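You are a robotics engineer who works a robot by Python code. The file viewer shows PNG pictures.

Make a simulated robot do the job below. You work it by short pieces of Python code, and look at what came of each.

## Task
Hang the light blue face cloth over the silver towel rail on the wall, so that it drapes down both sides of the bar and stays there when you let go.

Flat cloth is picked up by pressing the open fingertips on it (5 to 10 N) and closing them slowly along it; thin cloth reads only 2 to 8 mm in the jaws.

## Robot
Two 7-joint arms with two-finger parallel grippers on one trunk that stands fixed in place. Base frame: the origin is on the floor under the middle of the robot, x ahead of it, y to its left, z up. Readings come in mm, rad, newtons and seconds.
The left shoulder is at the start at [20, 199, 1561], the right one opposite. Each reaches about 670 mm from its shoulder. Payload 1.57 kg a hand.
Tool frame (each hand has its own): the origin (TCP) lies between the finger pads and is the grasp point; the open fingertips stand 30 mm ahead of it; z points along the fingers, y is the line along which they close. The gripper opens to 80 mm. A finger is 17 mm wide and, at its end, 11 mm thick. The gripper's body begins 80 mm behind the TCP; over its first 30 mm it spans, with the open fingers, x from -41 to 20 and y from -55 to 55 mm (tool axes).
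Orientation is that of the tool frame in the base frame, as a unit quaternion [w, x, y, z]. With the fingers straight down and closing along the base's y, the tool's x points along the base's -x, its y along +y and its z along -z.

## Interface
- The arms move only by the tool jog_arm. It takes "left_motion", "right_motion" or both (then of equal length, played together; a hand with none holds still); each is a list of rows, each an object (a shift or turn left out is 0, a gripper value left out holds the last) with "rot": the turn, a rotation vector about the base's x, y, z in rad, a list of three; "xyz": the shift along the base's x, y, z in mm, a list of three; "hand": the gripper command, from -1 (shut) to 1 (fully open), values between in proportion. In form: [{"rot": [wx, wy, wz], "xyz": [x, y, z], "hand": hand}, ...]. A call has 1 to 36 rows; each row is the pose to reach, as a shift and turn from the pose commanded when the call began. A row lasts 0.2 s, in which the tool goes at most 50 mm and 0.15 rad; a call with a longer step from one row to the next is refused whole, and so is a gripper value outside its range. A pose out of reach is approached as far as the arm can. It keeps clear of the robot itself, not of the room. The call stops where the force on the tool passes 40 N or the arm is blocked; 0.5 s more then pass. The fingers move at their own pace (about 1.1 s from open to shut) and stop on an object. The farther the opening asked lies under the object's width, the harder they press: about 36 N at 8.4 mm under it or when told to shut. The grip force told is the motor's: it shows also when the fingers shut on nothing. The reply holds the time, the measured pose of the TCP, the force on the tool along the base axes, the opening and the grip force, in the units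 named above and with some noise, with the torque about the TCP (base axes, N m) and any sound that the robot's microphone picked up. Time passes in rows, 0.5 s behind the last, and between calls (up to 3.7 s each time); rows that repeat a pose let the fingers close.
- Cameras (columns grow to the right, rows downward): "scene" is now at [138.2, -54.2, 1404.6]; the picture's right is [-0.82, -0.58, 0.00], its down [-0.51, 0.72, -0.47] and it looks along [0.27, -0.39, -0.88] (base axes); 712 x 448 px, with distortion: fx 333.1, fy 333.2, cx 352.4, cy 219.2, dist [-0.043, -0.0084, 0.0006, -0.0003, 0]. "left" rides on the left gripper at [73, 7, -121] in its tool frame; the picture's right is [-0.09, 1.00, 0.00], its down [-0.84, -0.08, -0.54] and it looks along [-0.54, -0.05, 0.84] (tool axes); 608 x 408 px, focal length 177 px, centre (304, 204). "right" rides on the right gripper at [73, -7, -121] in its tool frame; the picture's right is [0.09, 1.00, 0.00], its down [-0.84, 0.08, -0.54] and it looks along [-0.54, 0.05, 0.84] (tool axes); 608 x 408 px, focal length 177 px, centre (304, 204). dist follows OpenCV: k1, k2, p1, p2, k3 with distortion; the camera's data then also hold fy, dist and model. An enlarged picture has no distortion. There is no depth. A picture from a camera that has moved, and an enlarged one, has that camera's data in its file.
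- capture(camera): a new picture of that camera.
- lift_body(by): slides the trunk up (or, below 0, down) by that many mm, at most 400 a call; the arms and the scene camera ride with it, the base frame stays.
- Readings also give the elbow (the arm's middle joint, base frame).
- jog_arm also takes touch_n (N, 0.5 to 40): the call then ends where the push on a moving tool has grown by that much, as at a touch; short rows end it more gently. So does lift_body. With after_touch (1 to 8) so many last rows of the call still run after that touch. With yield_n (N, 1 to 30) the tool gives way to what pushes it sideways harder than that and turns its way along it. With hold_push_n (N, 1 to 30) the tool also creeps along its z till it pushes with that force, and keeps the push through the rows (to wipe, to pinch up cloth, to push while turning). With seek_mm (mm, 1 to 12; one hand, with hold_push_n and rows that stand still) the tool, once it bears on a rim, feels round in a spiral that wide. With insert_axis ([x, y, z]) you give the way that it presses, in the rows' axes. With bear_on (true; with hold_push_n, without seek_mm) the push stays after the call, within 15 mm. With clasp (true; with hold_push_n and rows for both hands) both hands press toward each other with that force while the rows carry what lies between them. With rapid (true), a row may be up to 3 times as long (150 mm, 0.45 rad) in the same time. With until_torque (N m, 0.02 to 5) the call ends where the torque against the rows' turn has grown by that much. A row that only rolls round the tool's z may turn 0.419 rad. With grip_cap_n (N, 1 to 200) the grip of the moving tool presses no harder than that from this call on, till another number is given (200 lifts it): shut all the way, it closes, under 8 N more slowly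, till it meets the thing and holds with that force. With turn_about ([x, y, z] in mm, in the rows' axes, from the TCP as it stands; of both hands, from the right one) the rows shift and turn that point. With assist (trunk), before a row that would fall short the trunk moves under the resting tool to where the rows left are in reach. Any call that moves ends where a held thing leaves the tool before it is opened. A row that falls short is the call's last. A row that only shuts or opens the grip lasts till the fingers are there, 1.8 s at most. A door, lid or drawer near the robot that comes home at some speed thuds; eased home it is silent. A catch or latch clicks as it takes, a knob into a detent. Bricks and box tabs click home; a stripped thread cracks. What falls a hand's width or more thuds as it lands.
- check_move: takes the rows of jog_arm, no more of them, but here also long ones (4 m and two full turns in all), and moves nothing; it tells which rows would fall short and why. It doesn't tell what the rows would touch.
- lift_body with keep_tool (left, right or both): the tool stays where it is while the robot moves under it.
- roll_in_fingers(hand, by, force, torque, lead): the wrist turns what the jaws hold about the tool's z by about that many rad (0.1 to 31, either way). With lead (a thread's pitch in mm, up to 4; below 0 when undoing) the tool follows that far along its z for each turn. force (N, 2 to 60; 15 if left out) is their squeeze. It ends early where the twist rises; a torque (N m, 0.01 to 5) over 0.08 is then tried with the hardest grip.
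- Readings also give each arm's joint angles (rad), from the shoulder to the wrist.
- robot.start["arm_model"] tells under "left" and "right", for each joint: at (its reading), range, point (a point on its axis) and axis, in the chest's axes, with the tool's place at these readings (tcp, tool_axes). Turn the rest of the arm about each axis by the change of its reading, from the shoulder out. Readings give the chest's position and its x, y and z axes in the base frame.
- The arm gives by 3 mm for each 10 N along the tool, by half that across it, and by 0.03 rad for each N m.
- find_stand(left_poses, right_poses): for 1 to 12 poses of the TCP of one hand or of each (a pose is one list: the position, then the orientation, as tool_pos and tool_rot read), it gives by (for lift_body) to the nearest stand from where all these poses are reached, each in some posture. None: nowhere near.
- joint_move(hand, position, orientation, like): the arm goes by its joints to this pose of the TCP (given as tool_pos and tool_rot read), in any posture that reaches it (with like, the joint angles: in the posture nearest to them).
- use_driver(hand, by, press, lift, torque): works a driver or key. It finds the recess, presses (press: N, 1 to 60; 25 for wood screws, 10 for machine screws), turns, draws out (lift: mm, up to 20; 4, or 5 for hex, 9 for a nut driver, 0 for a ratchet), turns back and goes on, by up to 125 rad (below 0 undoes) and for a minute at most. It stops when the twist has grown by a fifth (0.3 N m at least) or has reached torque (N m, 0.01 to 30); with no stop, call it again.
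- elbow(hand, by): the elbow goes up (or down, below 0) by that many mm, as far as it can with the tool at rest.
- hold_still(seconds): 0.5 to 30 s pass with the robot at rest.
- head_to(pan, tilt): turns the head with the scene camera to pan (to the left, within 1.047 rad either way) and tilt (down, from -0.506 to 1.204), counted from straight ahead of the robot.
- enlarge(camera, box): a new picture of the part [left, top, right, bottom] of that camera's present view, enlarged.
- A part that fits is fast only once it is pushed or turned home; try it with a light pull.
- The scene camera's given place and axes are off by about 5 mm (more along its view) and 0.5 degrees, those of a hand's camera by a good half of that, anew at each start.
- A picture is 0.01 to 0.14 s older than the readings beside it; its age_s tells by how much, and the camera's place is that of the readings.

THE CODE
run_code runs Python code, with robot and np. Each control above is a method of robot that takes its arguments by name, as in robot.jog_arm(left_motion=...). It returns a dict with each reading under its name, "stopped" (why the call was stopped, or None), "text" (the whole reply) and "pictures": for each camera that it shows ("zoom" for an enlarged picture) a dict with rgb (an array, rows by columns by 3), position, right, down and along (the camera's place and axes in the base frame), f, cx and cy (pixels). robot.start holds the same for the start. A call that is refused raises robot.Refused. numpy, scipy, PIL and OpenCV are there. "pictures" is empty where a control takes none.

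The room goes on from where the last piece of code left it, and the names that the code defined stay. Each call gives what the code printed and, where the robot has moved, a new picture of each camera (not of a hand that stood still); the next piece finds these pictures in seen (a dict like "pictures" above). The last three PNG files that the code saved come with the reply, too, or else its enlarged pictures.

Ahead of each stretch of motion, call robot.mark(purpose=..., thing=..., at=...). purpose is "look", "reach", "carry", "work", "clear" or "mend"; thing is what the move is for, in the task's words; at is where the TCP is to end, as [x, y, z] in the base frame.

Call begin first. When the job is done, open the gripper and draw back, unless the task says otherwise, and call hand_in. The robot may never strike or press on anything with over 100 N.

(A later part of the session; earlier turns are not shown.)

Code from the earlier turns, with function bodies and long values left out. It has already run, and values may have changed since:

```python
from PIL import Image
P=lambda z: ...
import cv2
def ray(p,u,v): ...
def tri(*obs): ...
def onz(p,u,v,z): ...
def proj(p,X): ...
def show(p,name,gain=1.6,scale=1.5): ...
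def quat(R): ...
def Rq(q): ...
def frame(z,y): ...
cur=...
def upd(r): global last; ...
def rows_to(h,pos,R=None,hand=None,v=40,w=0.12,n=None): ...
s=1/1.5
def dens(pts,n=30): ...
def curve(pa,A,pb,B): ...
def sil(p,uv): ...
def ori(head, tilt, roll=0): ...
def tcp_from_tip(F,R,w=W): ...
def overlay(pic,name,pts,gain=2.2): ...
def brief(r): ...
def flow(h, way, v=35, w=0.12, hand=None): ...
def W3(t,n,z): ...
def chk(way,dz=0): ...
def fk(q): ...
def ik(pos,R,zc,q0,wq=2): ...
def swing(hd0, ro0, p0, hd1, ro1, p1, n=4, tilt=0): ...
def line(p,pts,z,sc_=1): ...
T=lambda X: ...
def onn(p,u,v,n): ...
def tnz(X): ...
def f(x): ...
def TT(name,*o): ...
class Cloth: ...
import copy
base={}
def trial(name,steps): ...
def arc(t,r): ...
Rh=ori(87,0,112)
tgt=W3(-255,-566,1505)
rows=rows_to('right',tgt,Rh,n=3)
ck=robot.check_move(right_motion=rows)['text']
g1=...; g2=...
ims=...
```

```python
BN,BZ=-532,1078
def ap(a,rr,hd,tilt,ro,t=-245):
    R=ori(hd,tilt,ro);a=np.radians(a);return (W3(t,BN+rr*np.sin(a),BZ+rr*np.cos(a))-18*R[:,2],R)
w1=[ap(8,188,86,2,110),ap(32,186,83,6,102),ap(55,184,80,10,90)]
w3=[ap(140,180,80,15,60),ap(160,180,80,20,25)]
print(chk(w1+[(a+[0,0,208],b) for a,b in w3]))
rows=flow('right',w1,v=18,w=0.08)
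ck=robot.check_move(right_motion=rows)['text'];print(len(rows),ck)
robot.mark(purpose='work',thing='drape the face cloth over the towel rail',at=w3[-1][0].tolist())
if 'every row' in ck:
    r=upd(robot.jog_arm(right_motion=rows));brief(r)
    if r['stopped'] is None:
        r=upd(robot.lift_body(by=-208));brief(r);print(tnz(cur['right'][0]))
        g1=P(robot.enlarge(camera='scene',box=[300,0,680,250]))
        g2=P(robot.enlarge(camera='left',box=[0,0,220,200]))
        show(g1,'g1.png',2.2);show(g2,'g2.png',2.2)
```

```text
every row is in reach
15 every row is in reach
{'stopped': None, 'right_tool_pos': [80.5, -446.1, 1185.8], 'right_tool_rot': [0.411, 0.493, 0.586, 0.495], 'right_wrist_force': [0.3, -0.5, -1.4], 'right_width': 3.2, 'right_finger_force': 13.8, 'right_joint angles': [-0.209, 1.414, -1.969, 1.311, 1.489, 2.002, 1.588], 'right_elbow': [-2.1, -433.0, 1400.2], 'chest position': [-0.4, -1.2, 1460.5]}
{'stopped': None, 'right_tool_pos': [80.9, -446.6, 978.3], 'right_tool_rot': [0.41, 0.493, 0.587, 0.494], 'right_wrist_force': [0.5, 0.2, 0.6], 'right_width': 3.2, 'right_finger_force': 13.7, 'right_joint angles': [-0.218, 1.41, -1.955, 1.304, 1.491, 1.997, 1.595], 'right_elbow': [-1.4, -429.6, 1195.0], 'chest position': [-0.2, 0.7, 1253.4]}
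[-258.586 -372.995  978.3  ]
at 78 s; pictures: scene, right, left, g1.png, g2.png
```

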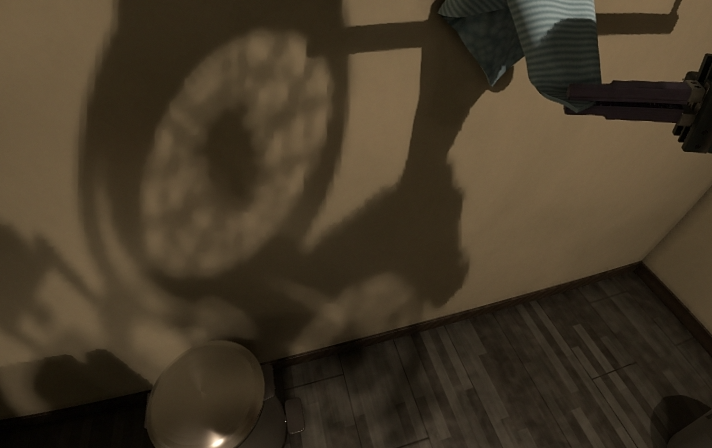

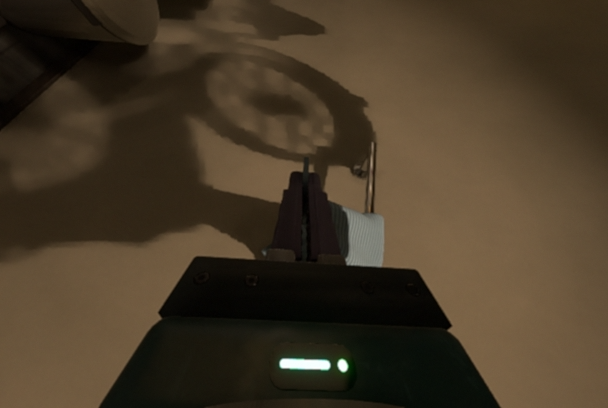

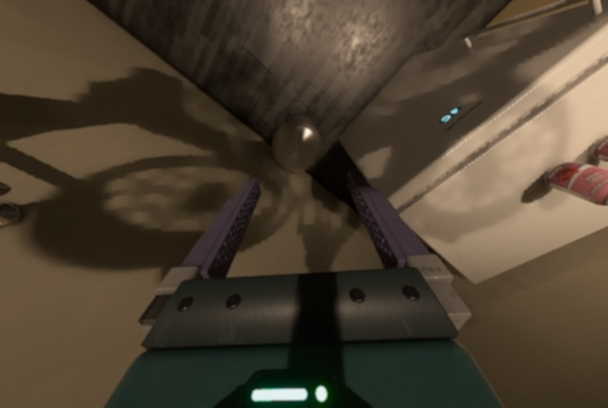

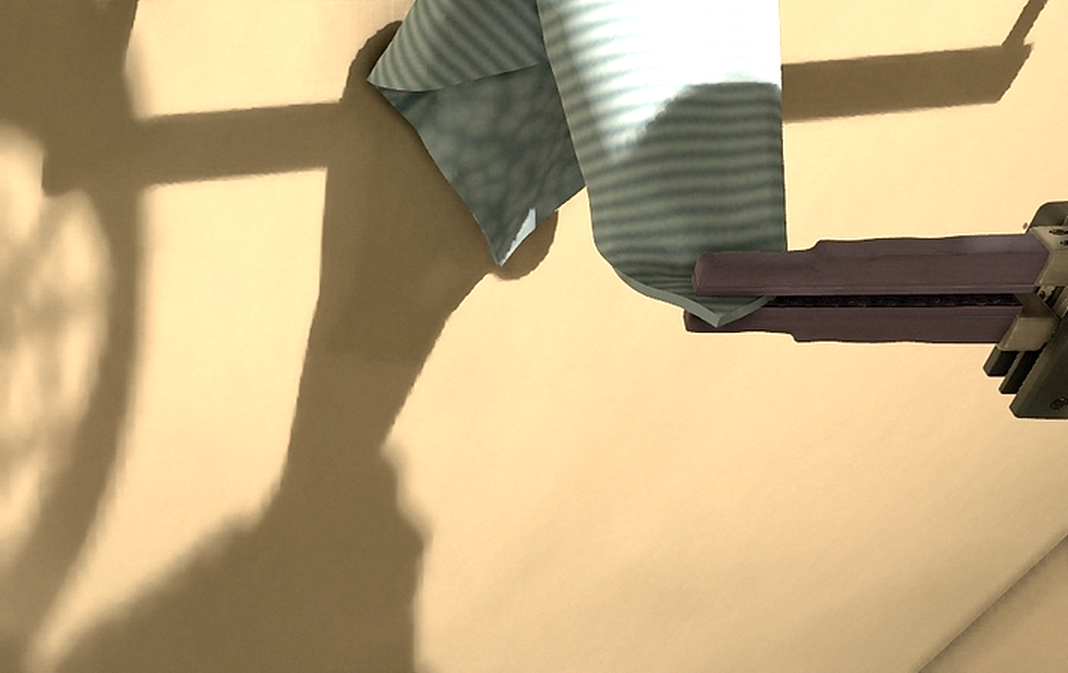

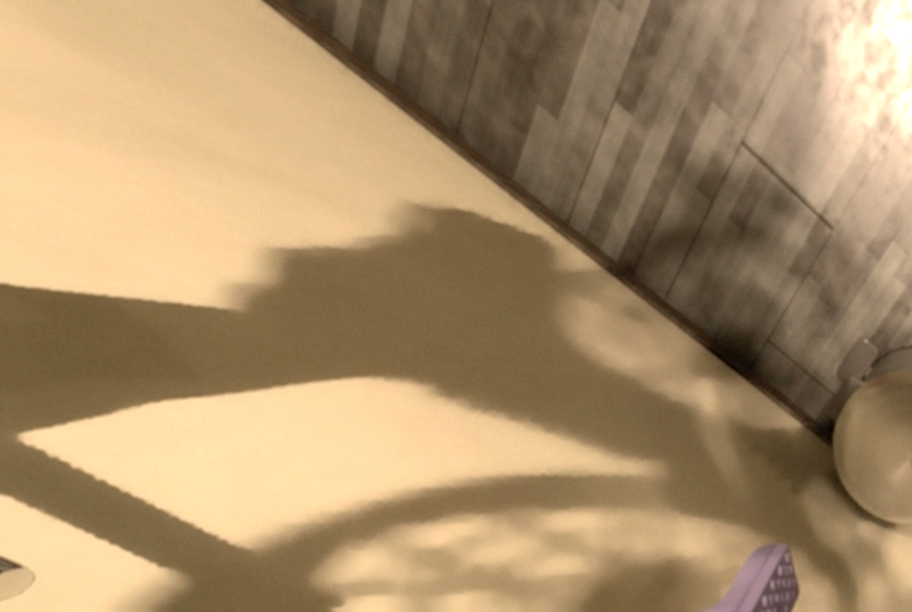

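```python
print('back tip',[tnz(onn(g1,500*s,265*s,n)) for n in (-597,-580)])
robot.mark(purpose='work',thing='drape the face cloth over the towel rail',at=w3[-1][0].tolist())
r=upd(robot.head_to(pan=-1.047,tilt=0.35))
rows=flow('right',w3,v=15,w=0.11)
ck=robot.check_move(right_motion=rows)['text'];print(len(rows),ck)
if 'every row' in ck:
    r=upd(robot.jog_arm(right_motion=rows));brief(r);print(tnz(cur['right'][0]))
g1=P(robot.enlarge(camera='scene',box=[330,110,680,370]))
g3=P(robot.enlarge(camera='right',box=[180,130,430,300]))
show(g1,'g1.png',2.0);show(g3,'g3.png',2.2)
```

```text
back tip [array([-303.485, -597.   ,  887.511]), array([-290.05 , -580.   ,  896.279])]
13 every row is in reach
{'stopped': None, 'right_tool_pos': [142.7, -508.5, 914.5], 'right_tool_rot': [0.55, 0.104, 0.81, 0.175], 'right_wrist_force': [-0.7, -0.7, 0.6], 'right_width': 3.2, 'right_finger_force': 13.7, 'right_joint angles': [-0.105, 1.279, -1.834, 0.819, 1.491, 1.625, 0.841], 'right_elbow': [4.3, -422.7, 1161.7], 'chest position': [-0.2, 0.7, 1253.4]}
[-258.657 -460.464  914.5  ]
at 82 s; pictures: scene, right, g1.png, g3.png
```

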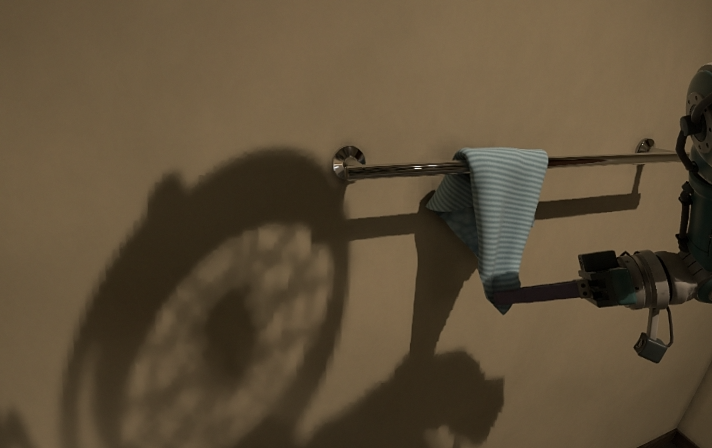

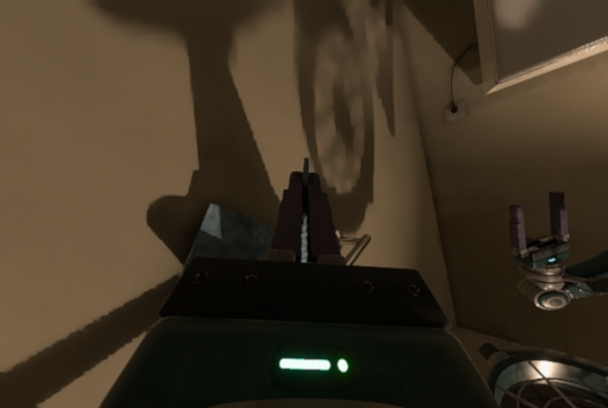

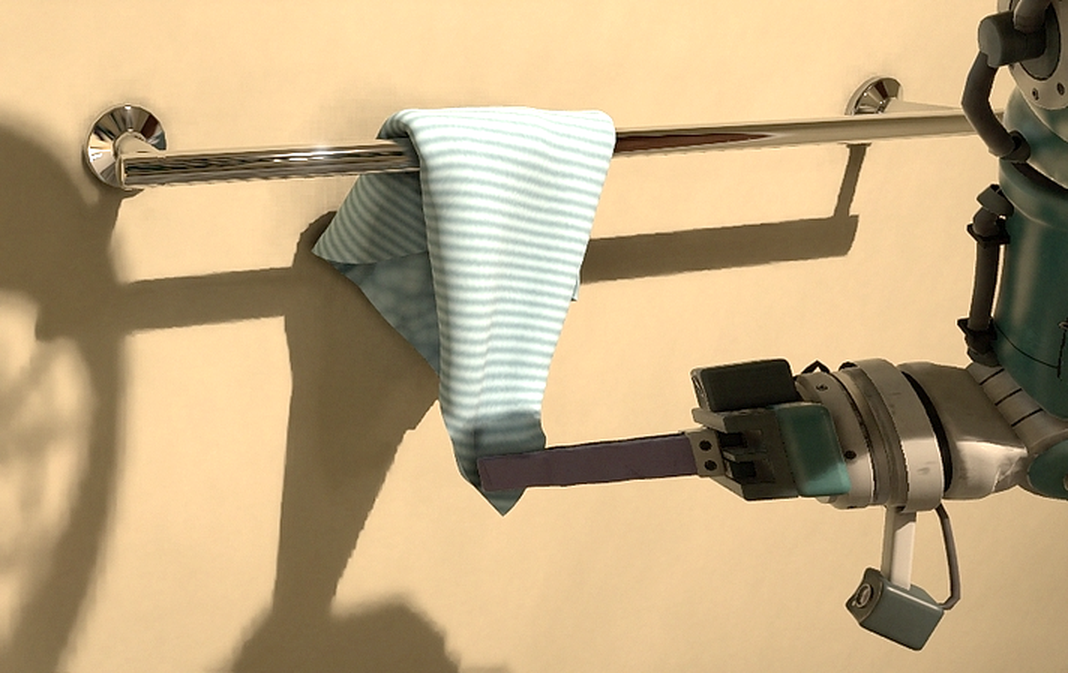

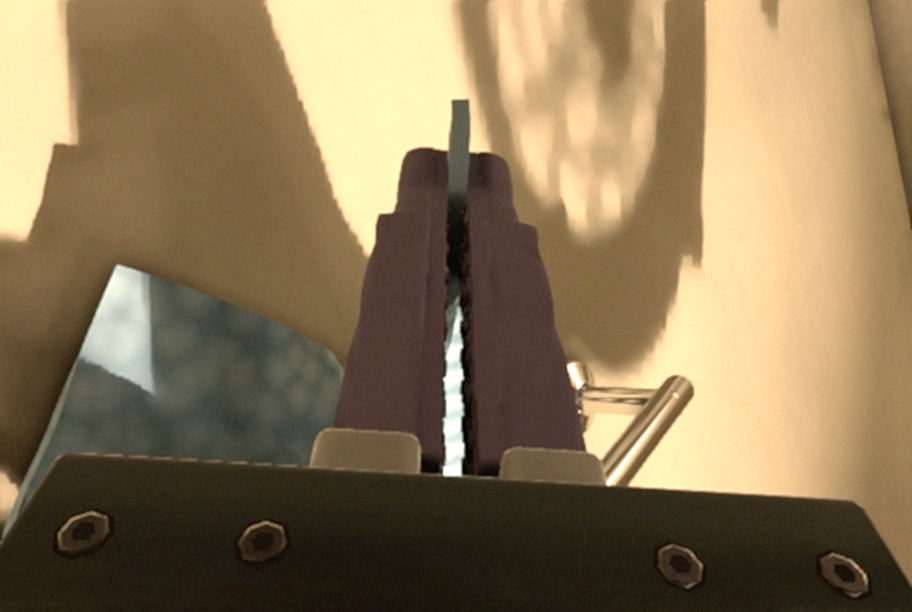

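```python
print('back tip',[tnz(onn(g3,118*s,264*s,n)) for n in (-598,-590,-580)])
print('front tip',TT('ft',(g1,503,516),(g3,460,100)))
print('top',tnz(onn(g1,500*s,107*s,-535)),'bar',tnz(onn(g1,400*s,156*s,-533)),tnz(onn(g1,630*s,141*s,-533)))
print('rim',tnz(onn(g1,428*s,255*s,-555)),'ruffle',tnz(onn(g1,313*s,251*s,-590)))
print('edges',tnz(onn(g1,415*s,150*s,-522)),tnz(onn(g1,614*s,135*s,-522)))
```

```text
back tip [array([-277.659, -598.   ,  897.83 ]), array([-280.381, -590.   ,  897.585]), array([-283.782, -580.   ,  897.279])]
ft [-240.414 -462.368  887.794] [3.153 3.153]
front tip [ 156.947 -496.947  887.794]
top [-257.384 -535.    1098.922] bar [-198.353 -533.    1075.79 ] [-346.849 -533.    1076.835]
rim [-239.408 -555.    1010.392] ruffle [-182.624 -590.    1006.719]
edges [-199.437 -522.    1080.933] [-323.37 -522.   1083.12]
at 82 s; pictures: none, as the robot has not moved
```

```python
w4=[ap(168,195,80,22,15,t=-250)]
rows=flow('right',w4,v=9,w=0.06)
ck=robot.check_move(right_motion=rows)['text'];print(len(rows),ck)
robot.mark(purpose='work',thing='drape the face cloth over the towel rail',at=w4[-1][0].tolist())
if 'every row' in ck:
    r=upd(robot.jog_arm(right_motion=rows));brief(r);print(tnz(cur['right'][0]))
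g1=P(robot.enlarge(camera='scene',box=[330,110,680,370]))
g3=P(robot.enlarge(camera='right',box=[180,130,430,300]))
show(g1,'g1.png',1.8);show(g3,'g3.png',2.2)
```

```text
6 every row is in reach
{'stopped': None, 'right_tool_pos': [153.5, -526.7, 894.9], 'right_tool_rot': [0.543, 0.038, 0.831, 0.12], 'right_wrist_force': [0.7, 0.5, 0.6], 'right_width': 3.2, 'right_finger_force': 14.3, 'right_joint angles': [-0.112, 1.124, -1.822, 0.469, 1.496, 1.557, 0.871], 'right_elbow': [0.8, -402.8, 1131.4], 'chest position': [-0.2, 0.7, 1253.4]}
[-263.89  -480.969  894.9  ]
at 84 s; pictures: scene, right, g1.png, g3.png
```

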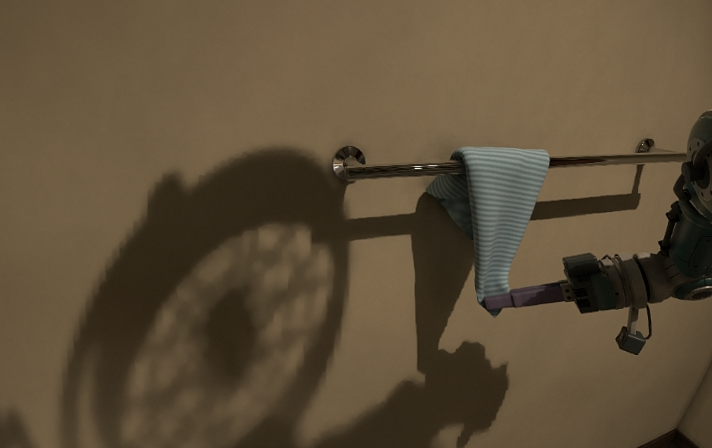

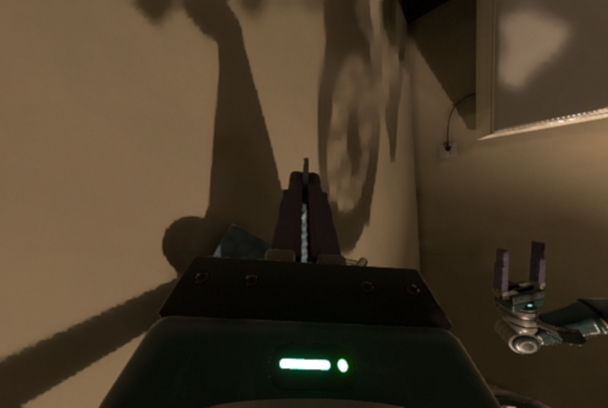

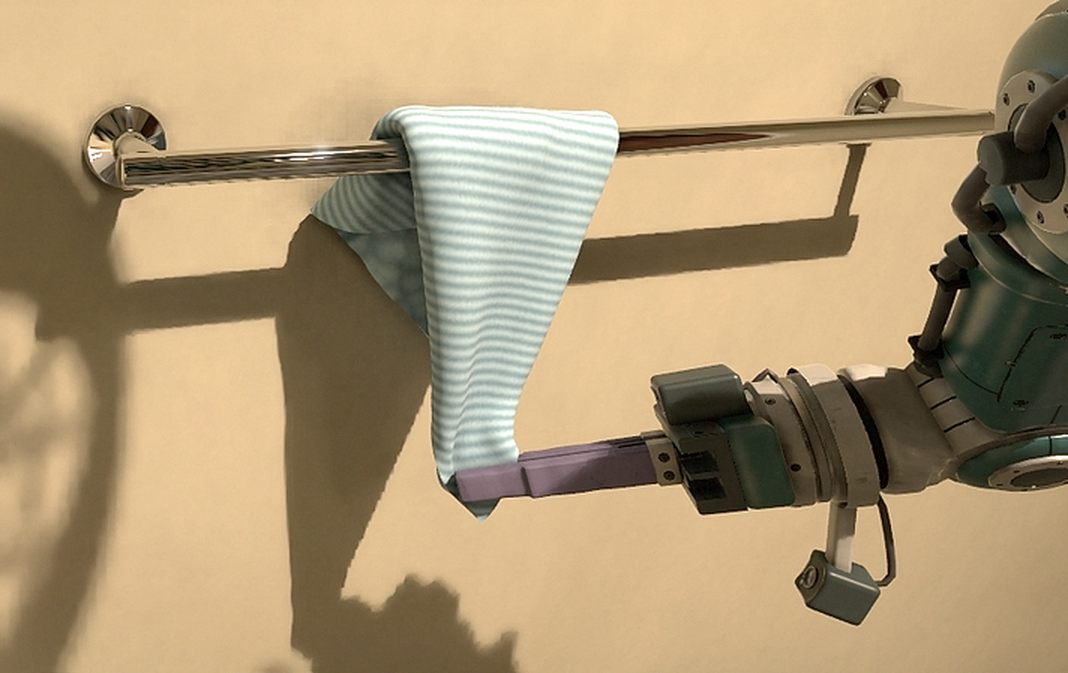

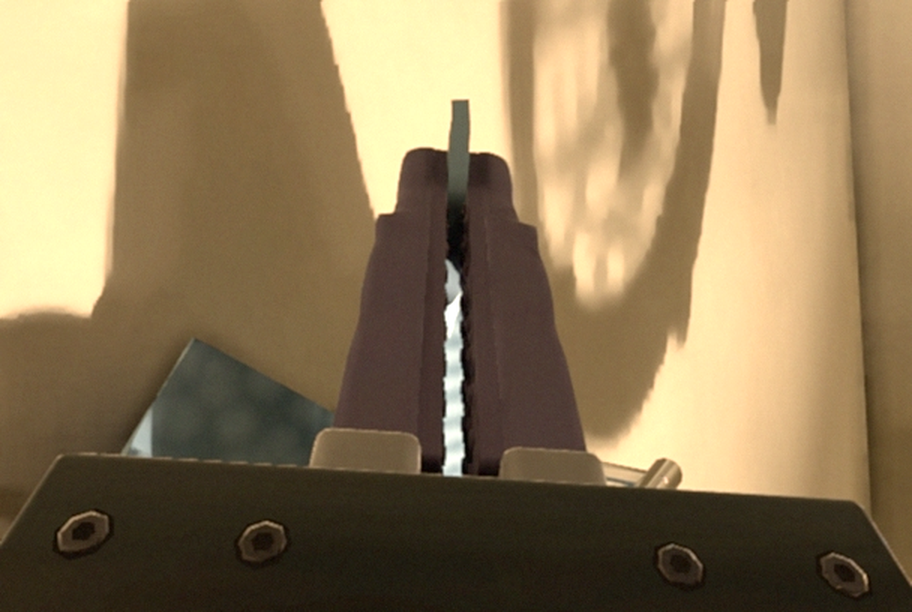

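```python
print('back tip',tnz(onn(g3,195*s,338*s,-595)))
robot.mark(purpose='clear',thing='light blue face cloth',at=cur['right'][0].tolist())
r=upd(robot.jog_arm(right_motion=[{'hand':-0.7},{'hand':0.5}]));brief(r)
h1=P(robot.enlarge(camera='scene',box=[330,110,680,370]))
h3=P(robot.enlarge(camera='right',box=[180,130,430,300]))
show(h1,'g1.png',1.8);show(h3,'g3.png',2.2)
```

```text
back tip [-269.892 -595.     921.7  ]
{'stopped': None, 'right_tool_pos': [153.3, -526.8, 894.8], 'right_tool_rot': [0.543, 0.038, 0.831, 0.12], 'right_wrist_force': [0.5, 0.6, 0.9], 'right_width': 59.8, 'right_finger_force': 0.0, 'right_joint angles': [-0.112, 1.124, -1.822, 0.471, 1.496, 1.557, 0.871], 'right_elbow': [0.8, -402.8, 1131.4], 'chest position': [-0.2, 0.7, 1253.4]}
at 91 s; pictures: scene, right, g1.png, g3.png
```

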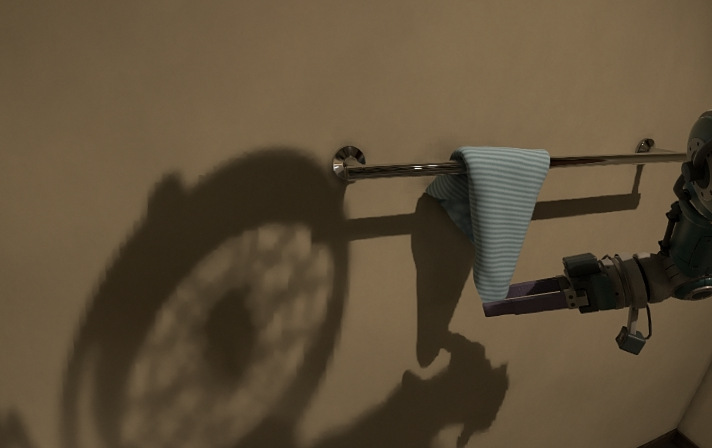

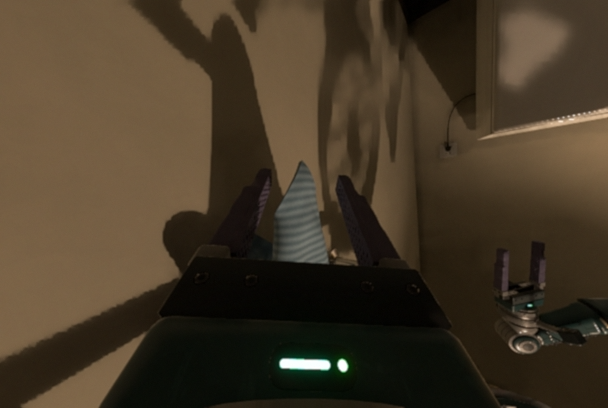

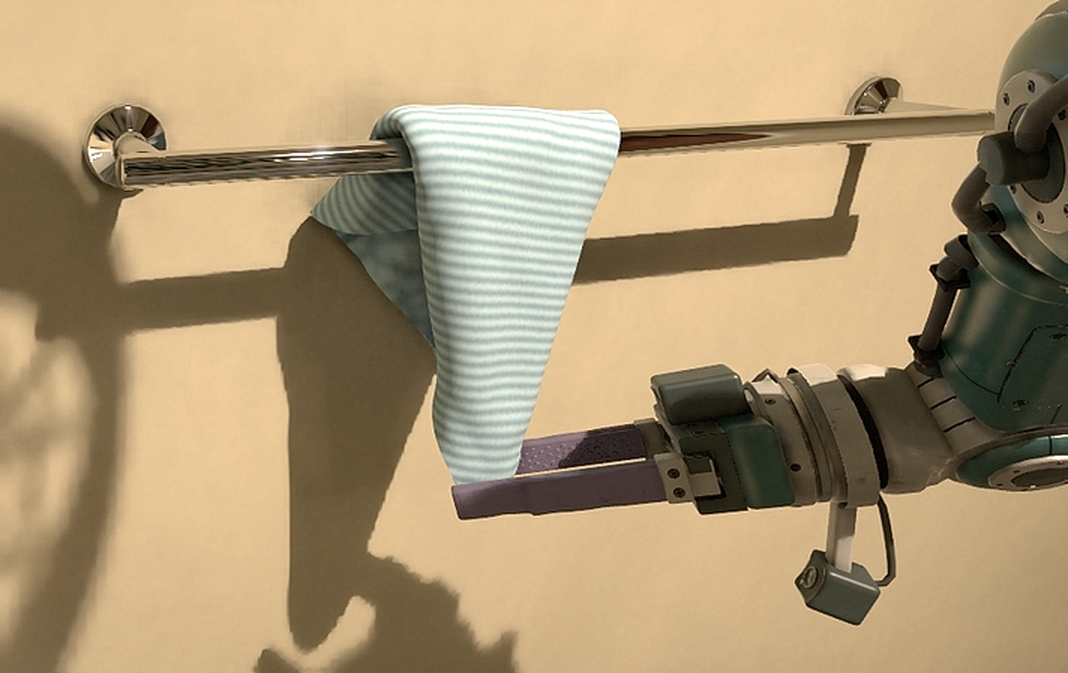

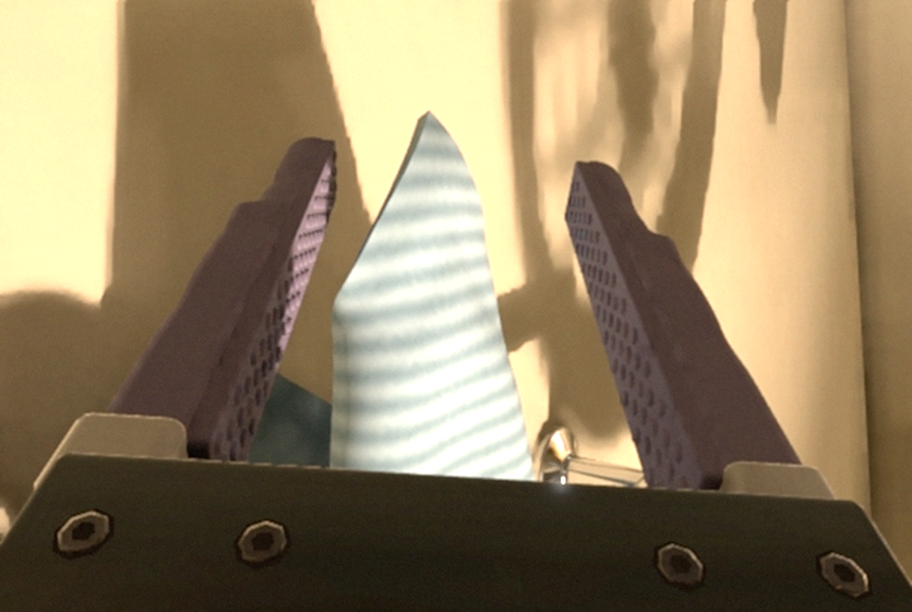

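```python
p,R=cur['right']
way=[(p-60*R[:,2],ori(86,30,12)),(W3(-315,-350,930),ori(98,38,5))]
rows=flow('right',way,v=22,w=0.08,hand=1)
ck=robot.check_move(right_motion=rows)['text'];print(len(rows),ck)
robot.mark(purpose='clear',thing='light blue face cloth',at=way[-1][0].tolist())
if 'every row' in ck:
    r=upd(robot.jog_arm(right_motion=rows));brief(r);print(tnz(cur['right'][0]))
    k1=P(robot.enlarge(camera='scene',box=[330,110,680,370]));show(k1,'g1.png',1.8)
```

```text
10 every row is in reach
{'stopped': None, 'right_tool_pos': [24.9, -469.5, 928.9], 'right_tool_rot': [0.438, 0.102, 0.893, -0.014], 'right_wrist_force': [0.0, 0.2, -0.6], 'right_width': 79.9, 'right_finger_force': 0.1, 'right_joint angles': [-0.349, 1.559, -1.908, 1.637, 1.688, 1.599, 0.094], 'right_elbow': [1.4, -438.3, 1232.2], 'chest position': [-0.2, 0.7, 1253.4]}
[-314.377 -349.59   928.9  ]
at 93 s; pictures: scene, right, g1.png
```

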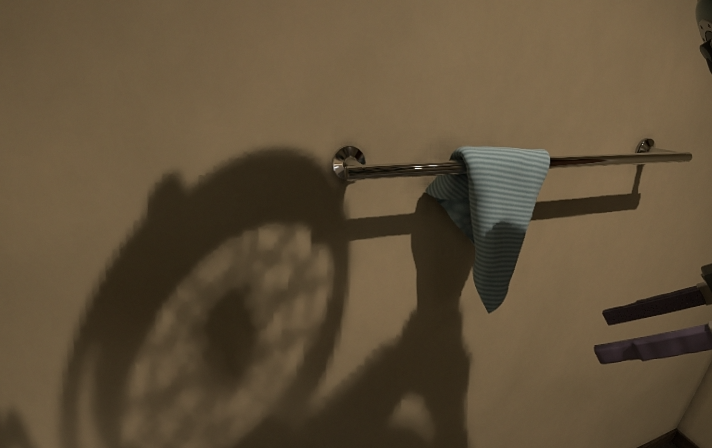

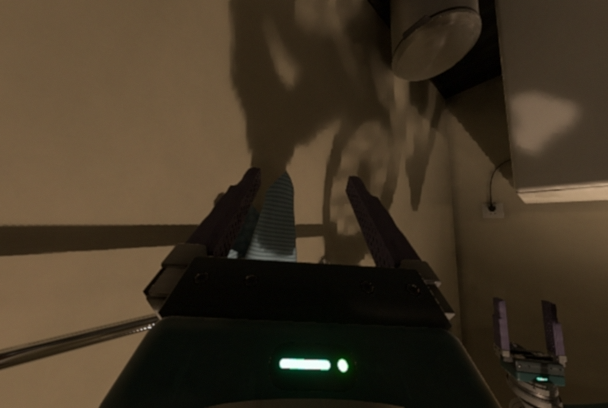

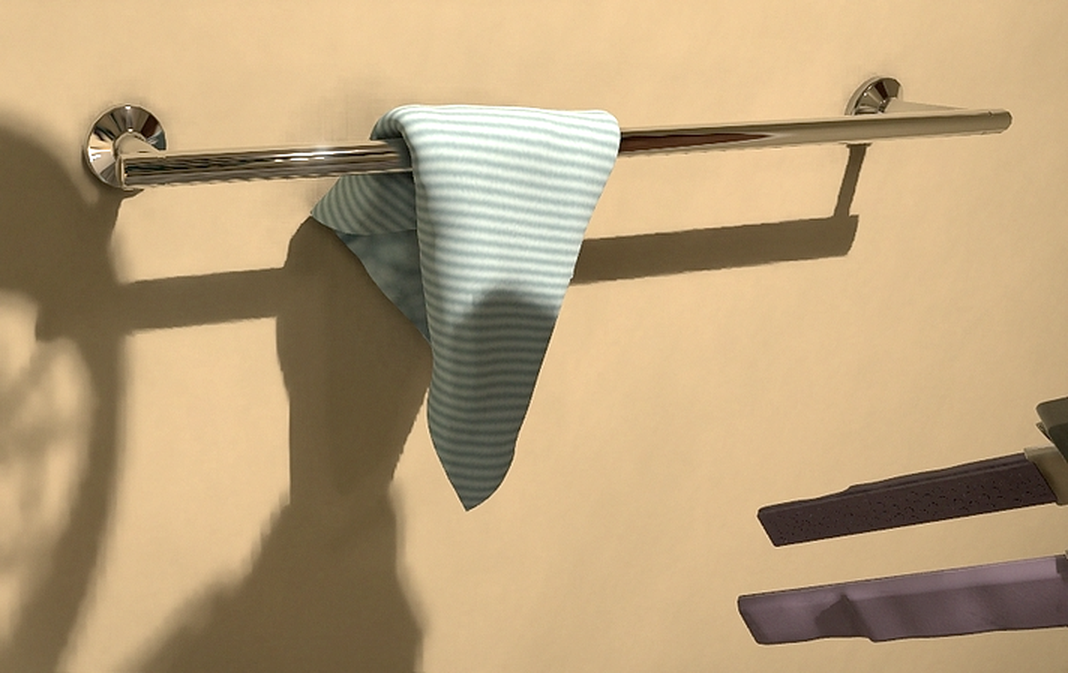

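```python
r=upd(robot.hold_still(seconds=6))
k2=P(robot.enlarge(camera='scene',box=[330,110,680,370]));show(k2,'g1.png',1.8)
for k in (k1,k2):
    a=cv2.GaussianBlur(k['rgb'],(3,3),0).astype(int);m=(a[...,1]>a[...,0]+2);m[:,430:]=False;m[:,:200]=False
    ys,xs=np.nonzero(m);print(m.sum(),ys.min(),ys.max(),xs.min(),xs.max(),ys.mean())
```

```text
16789 71 327 214 412 139.69622967419144
16838 71 331 212 412 139.76879676921249
at 99 s; pictures: scene, g1.png
```

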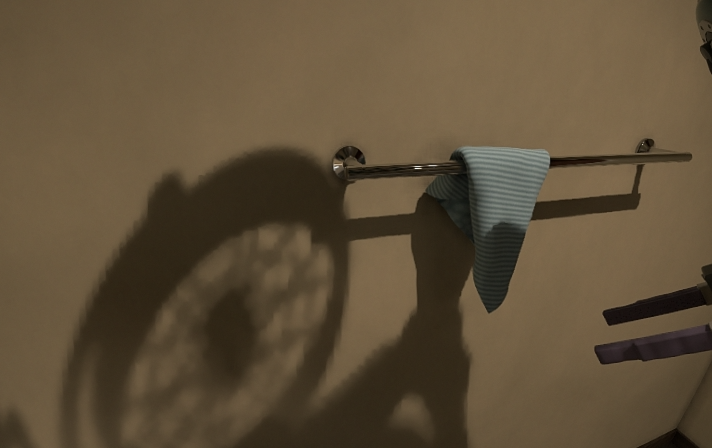

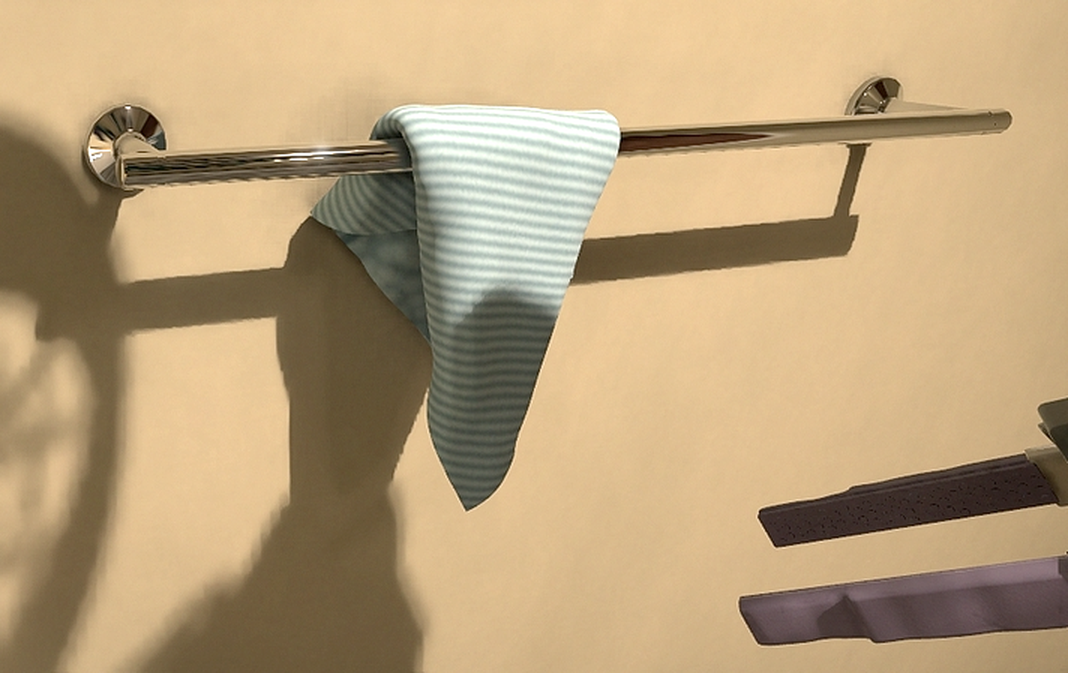

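Request:
hand_in()

```text
Handed in.
```

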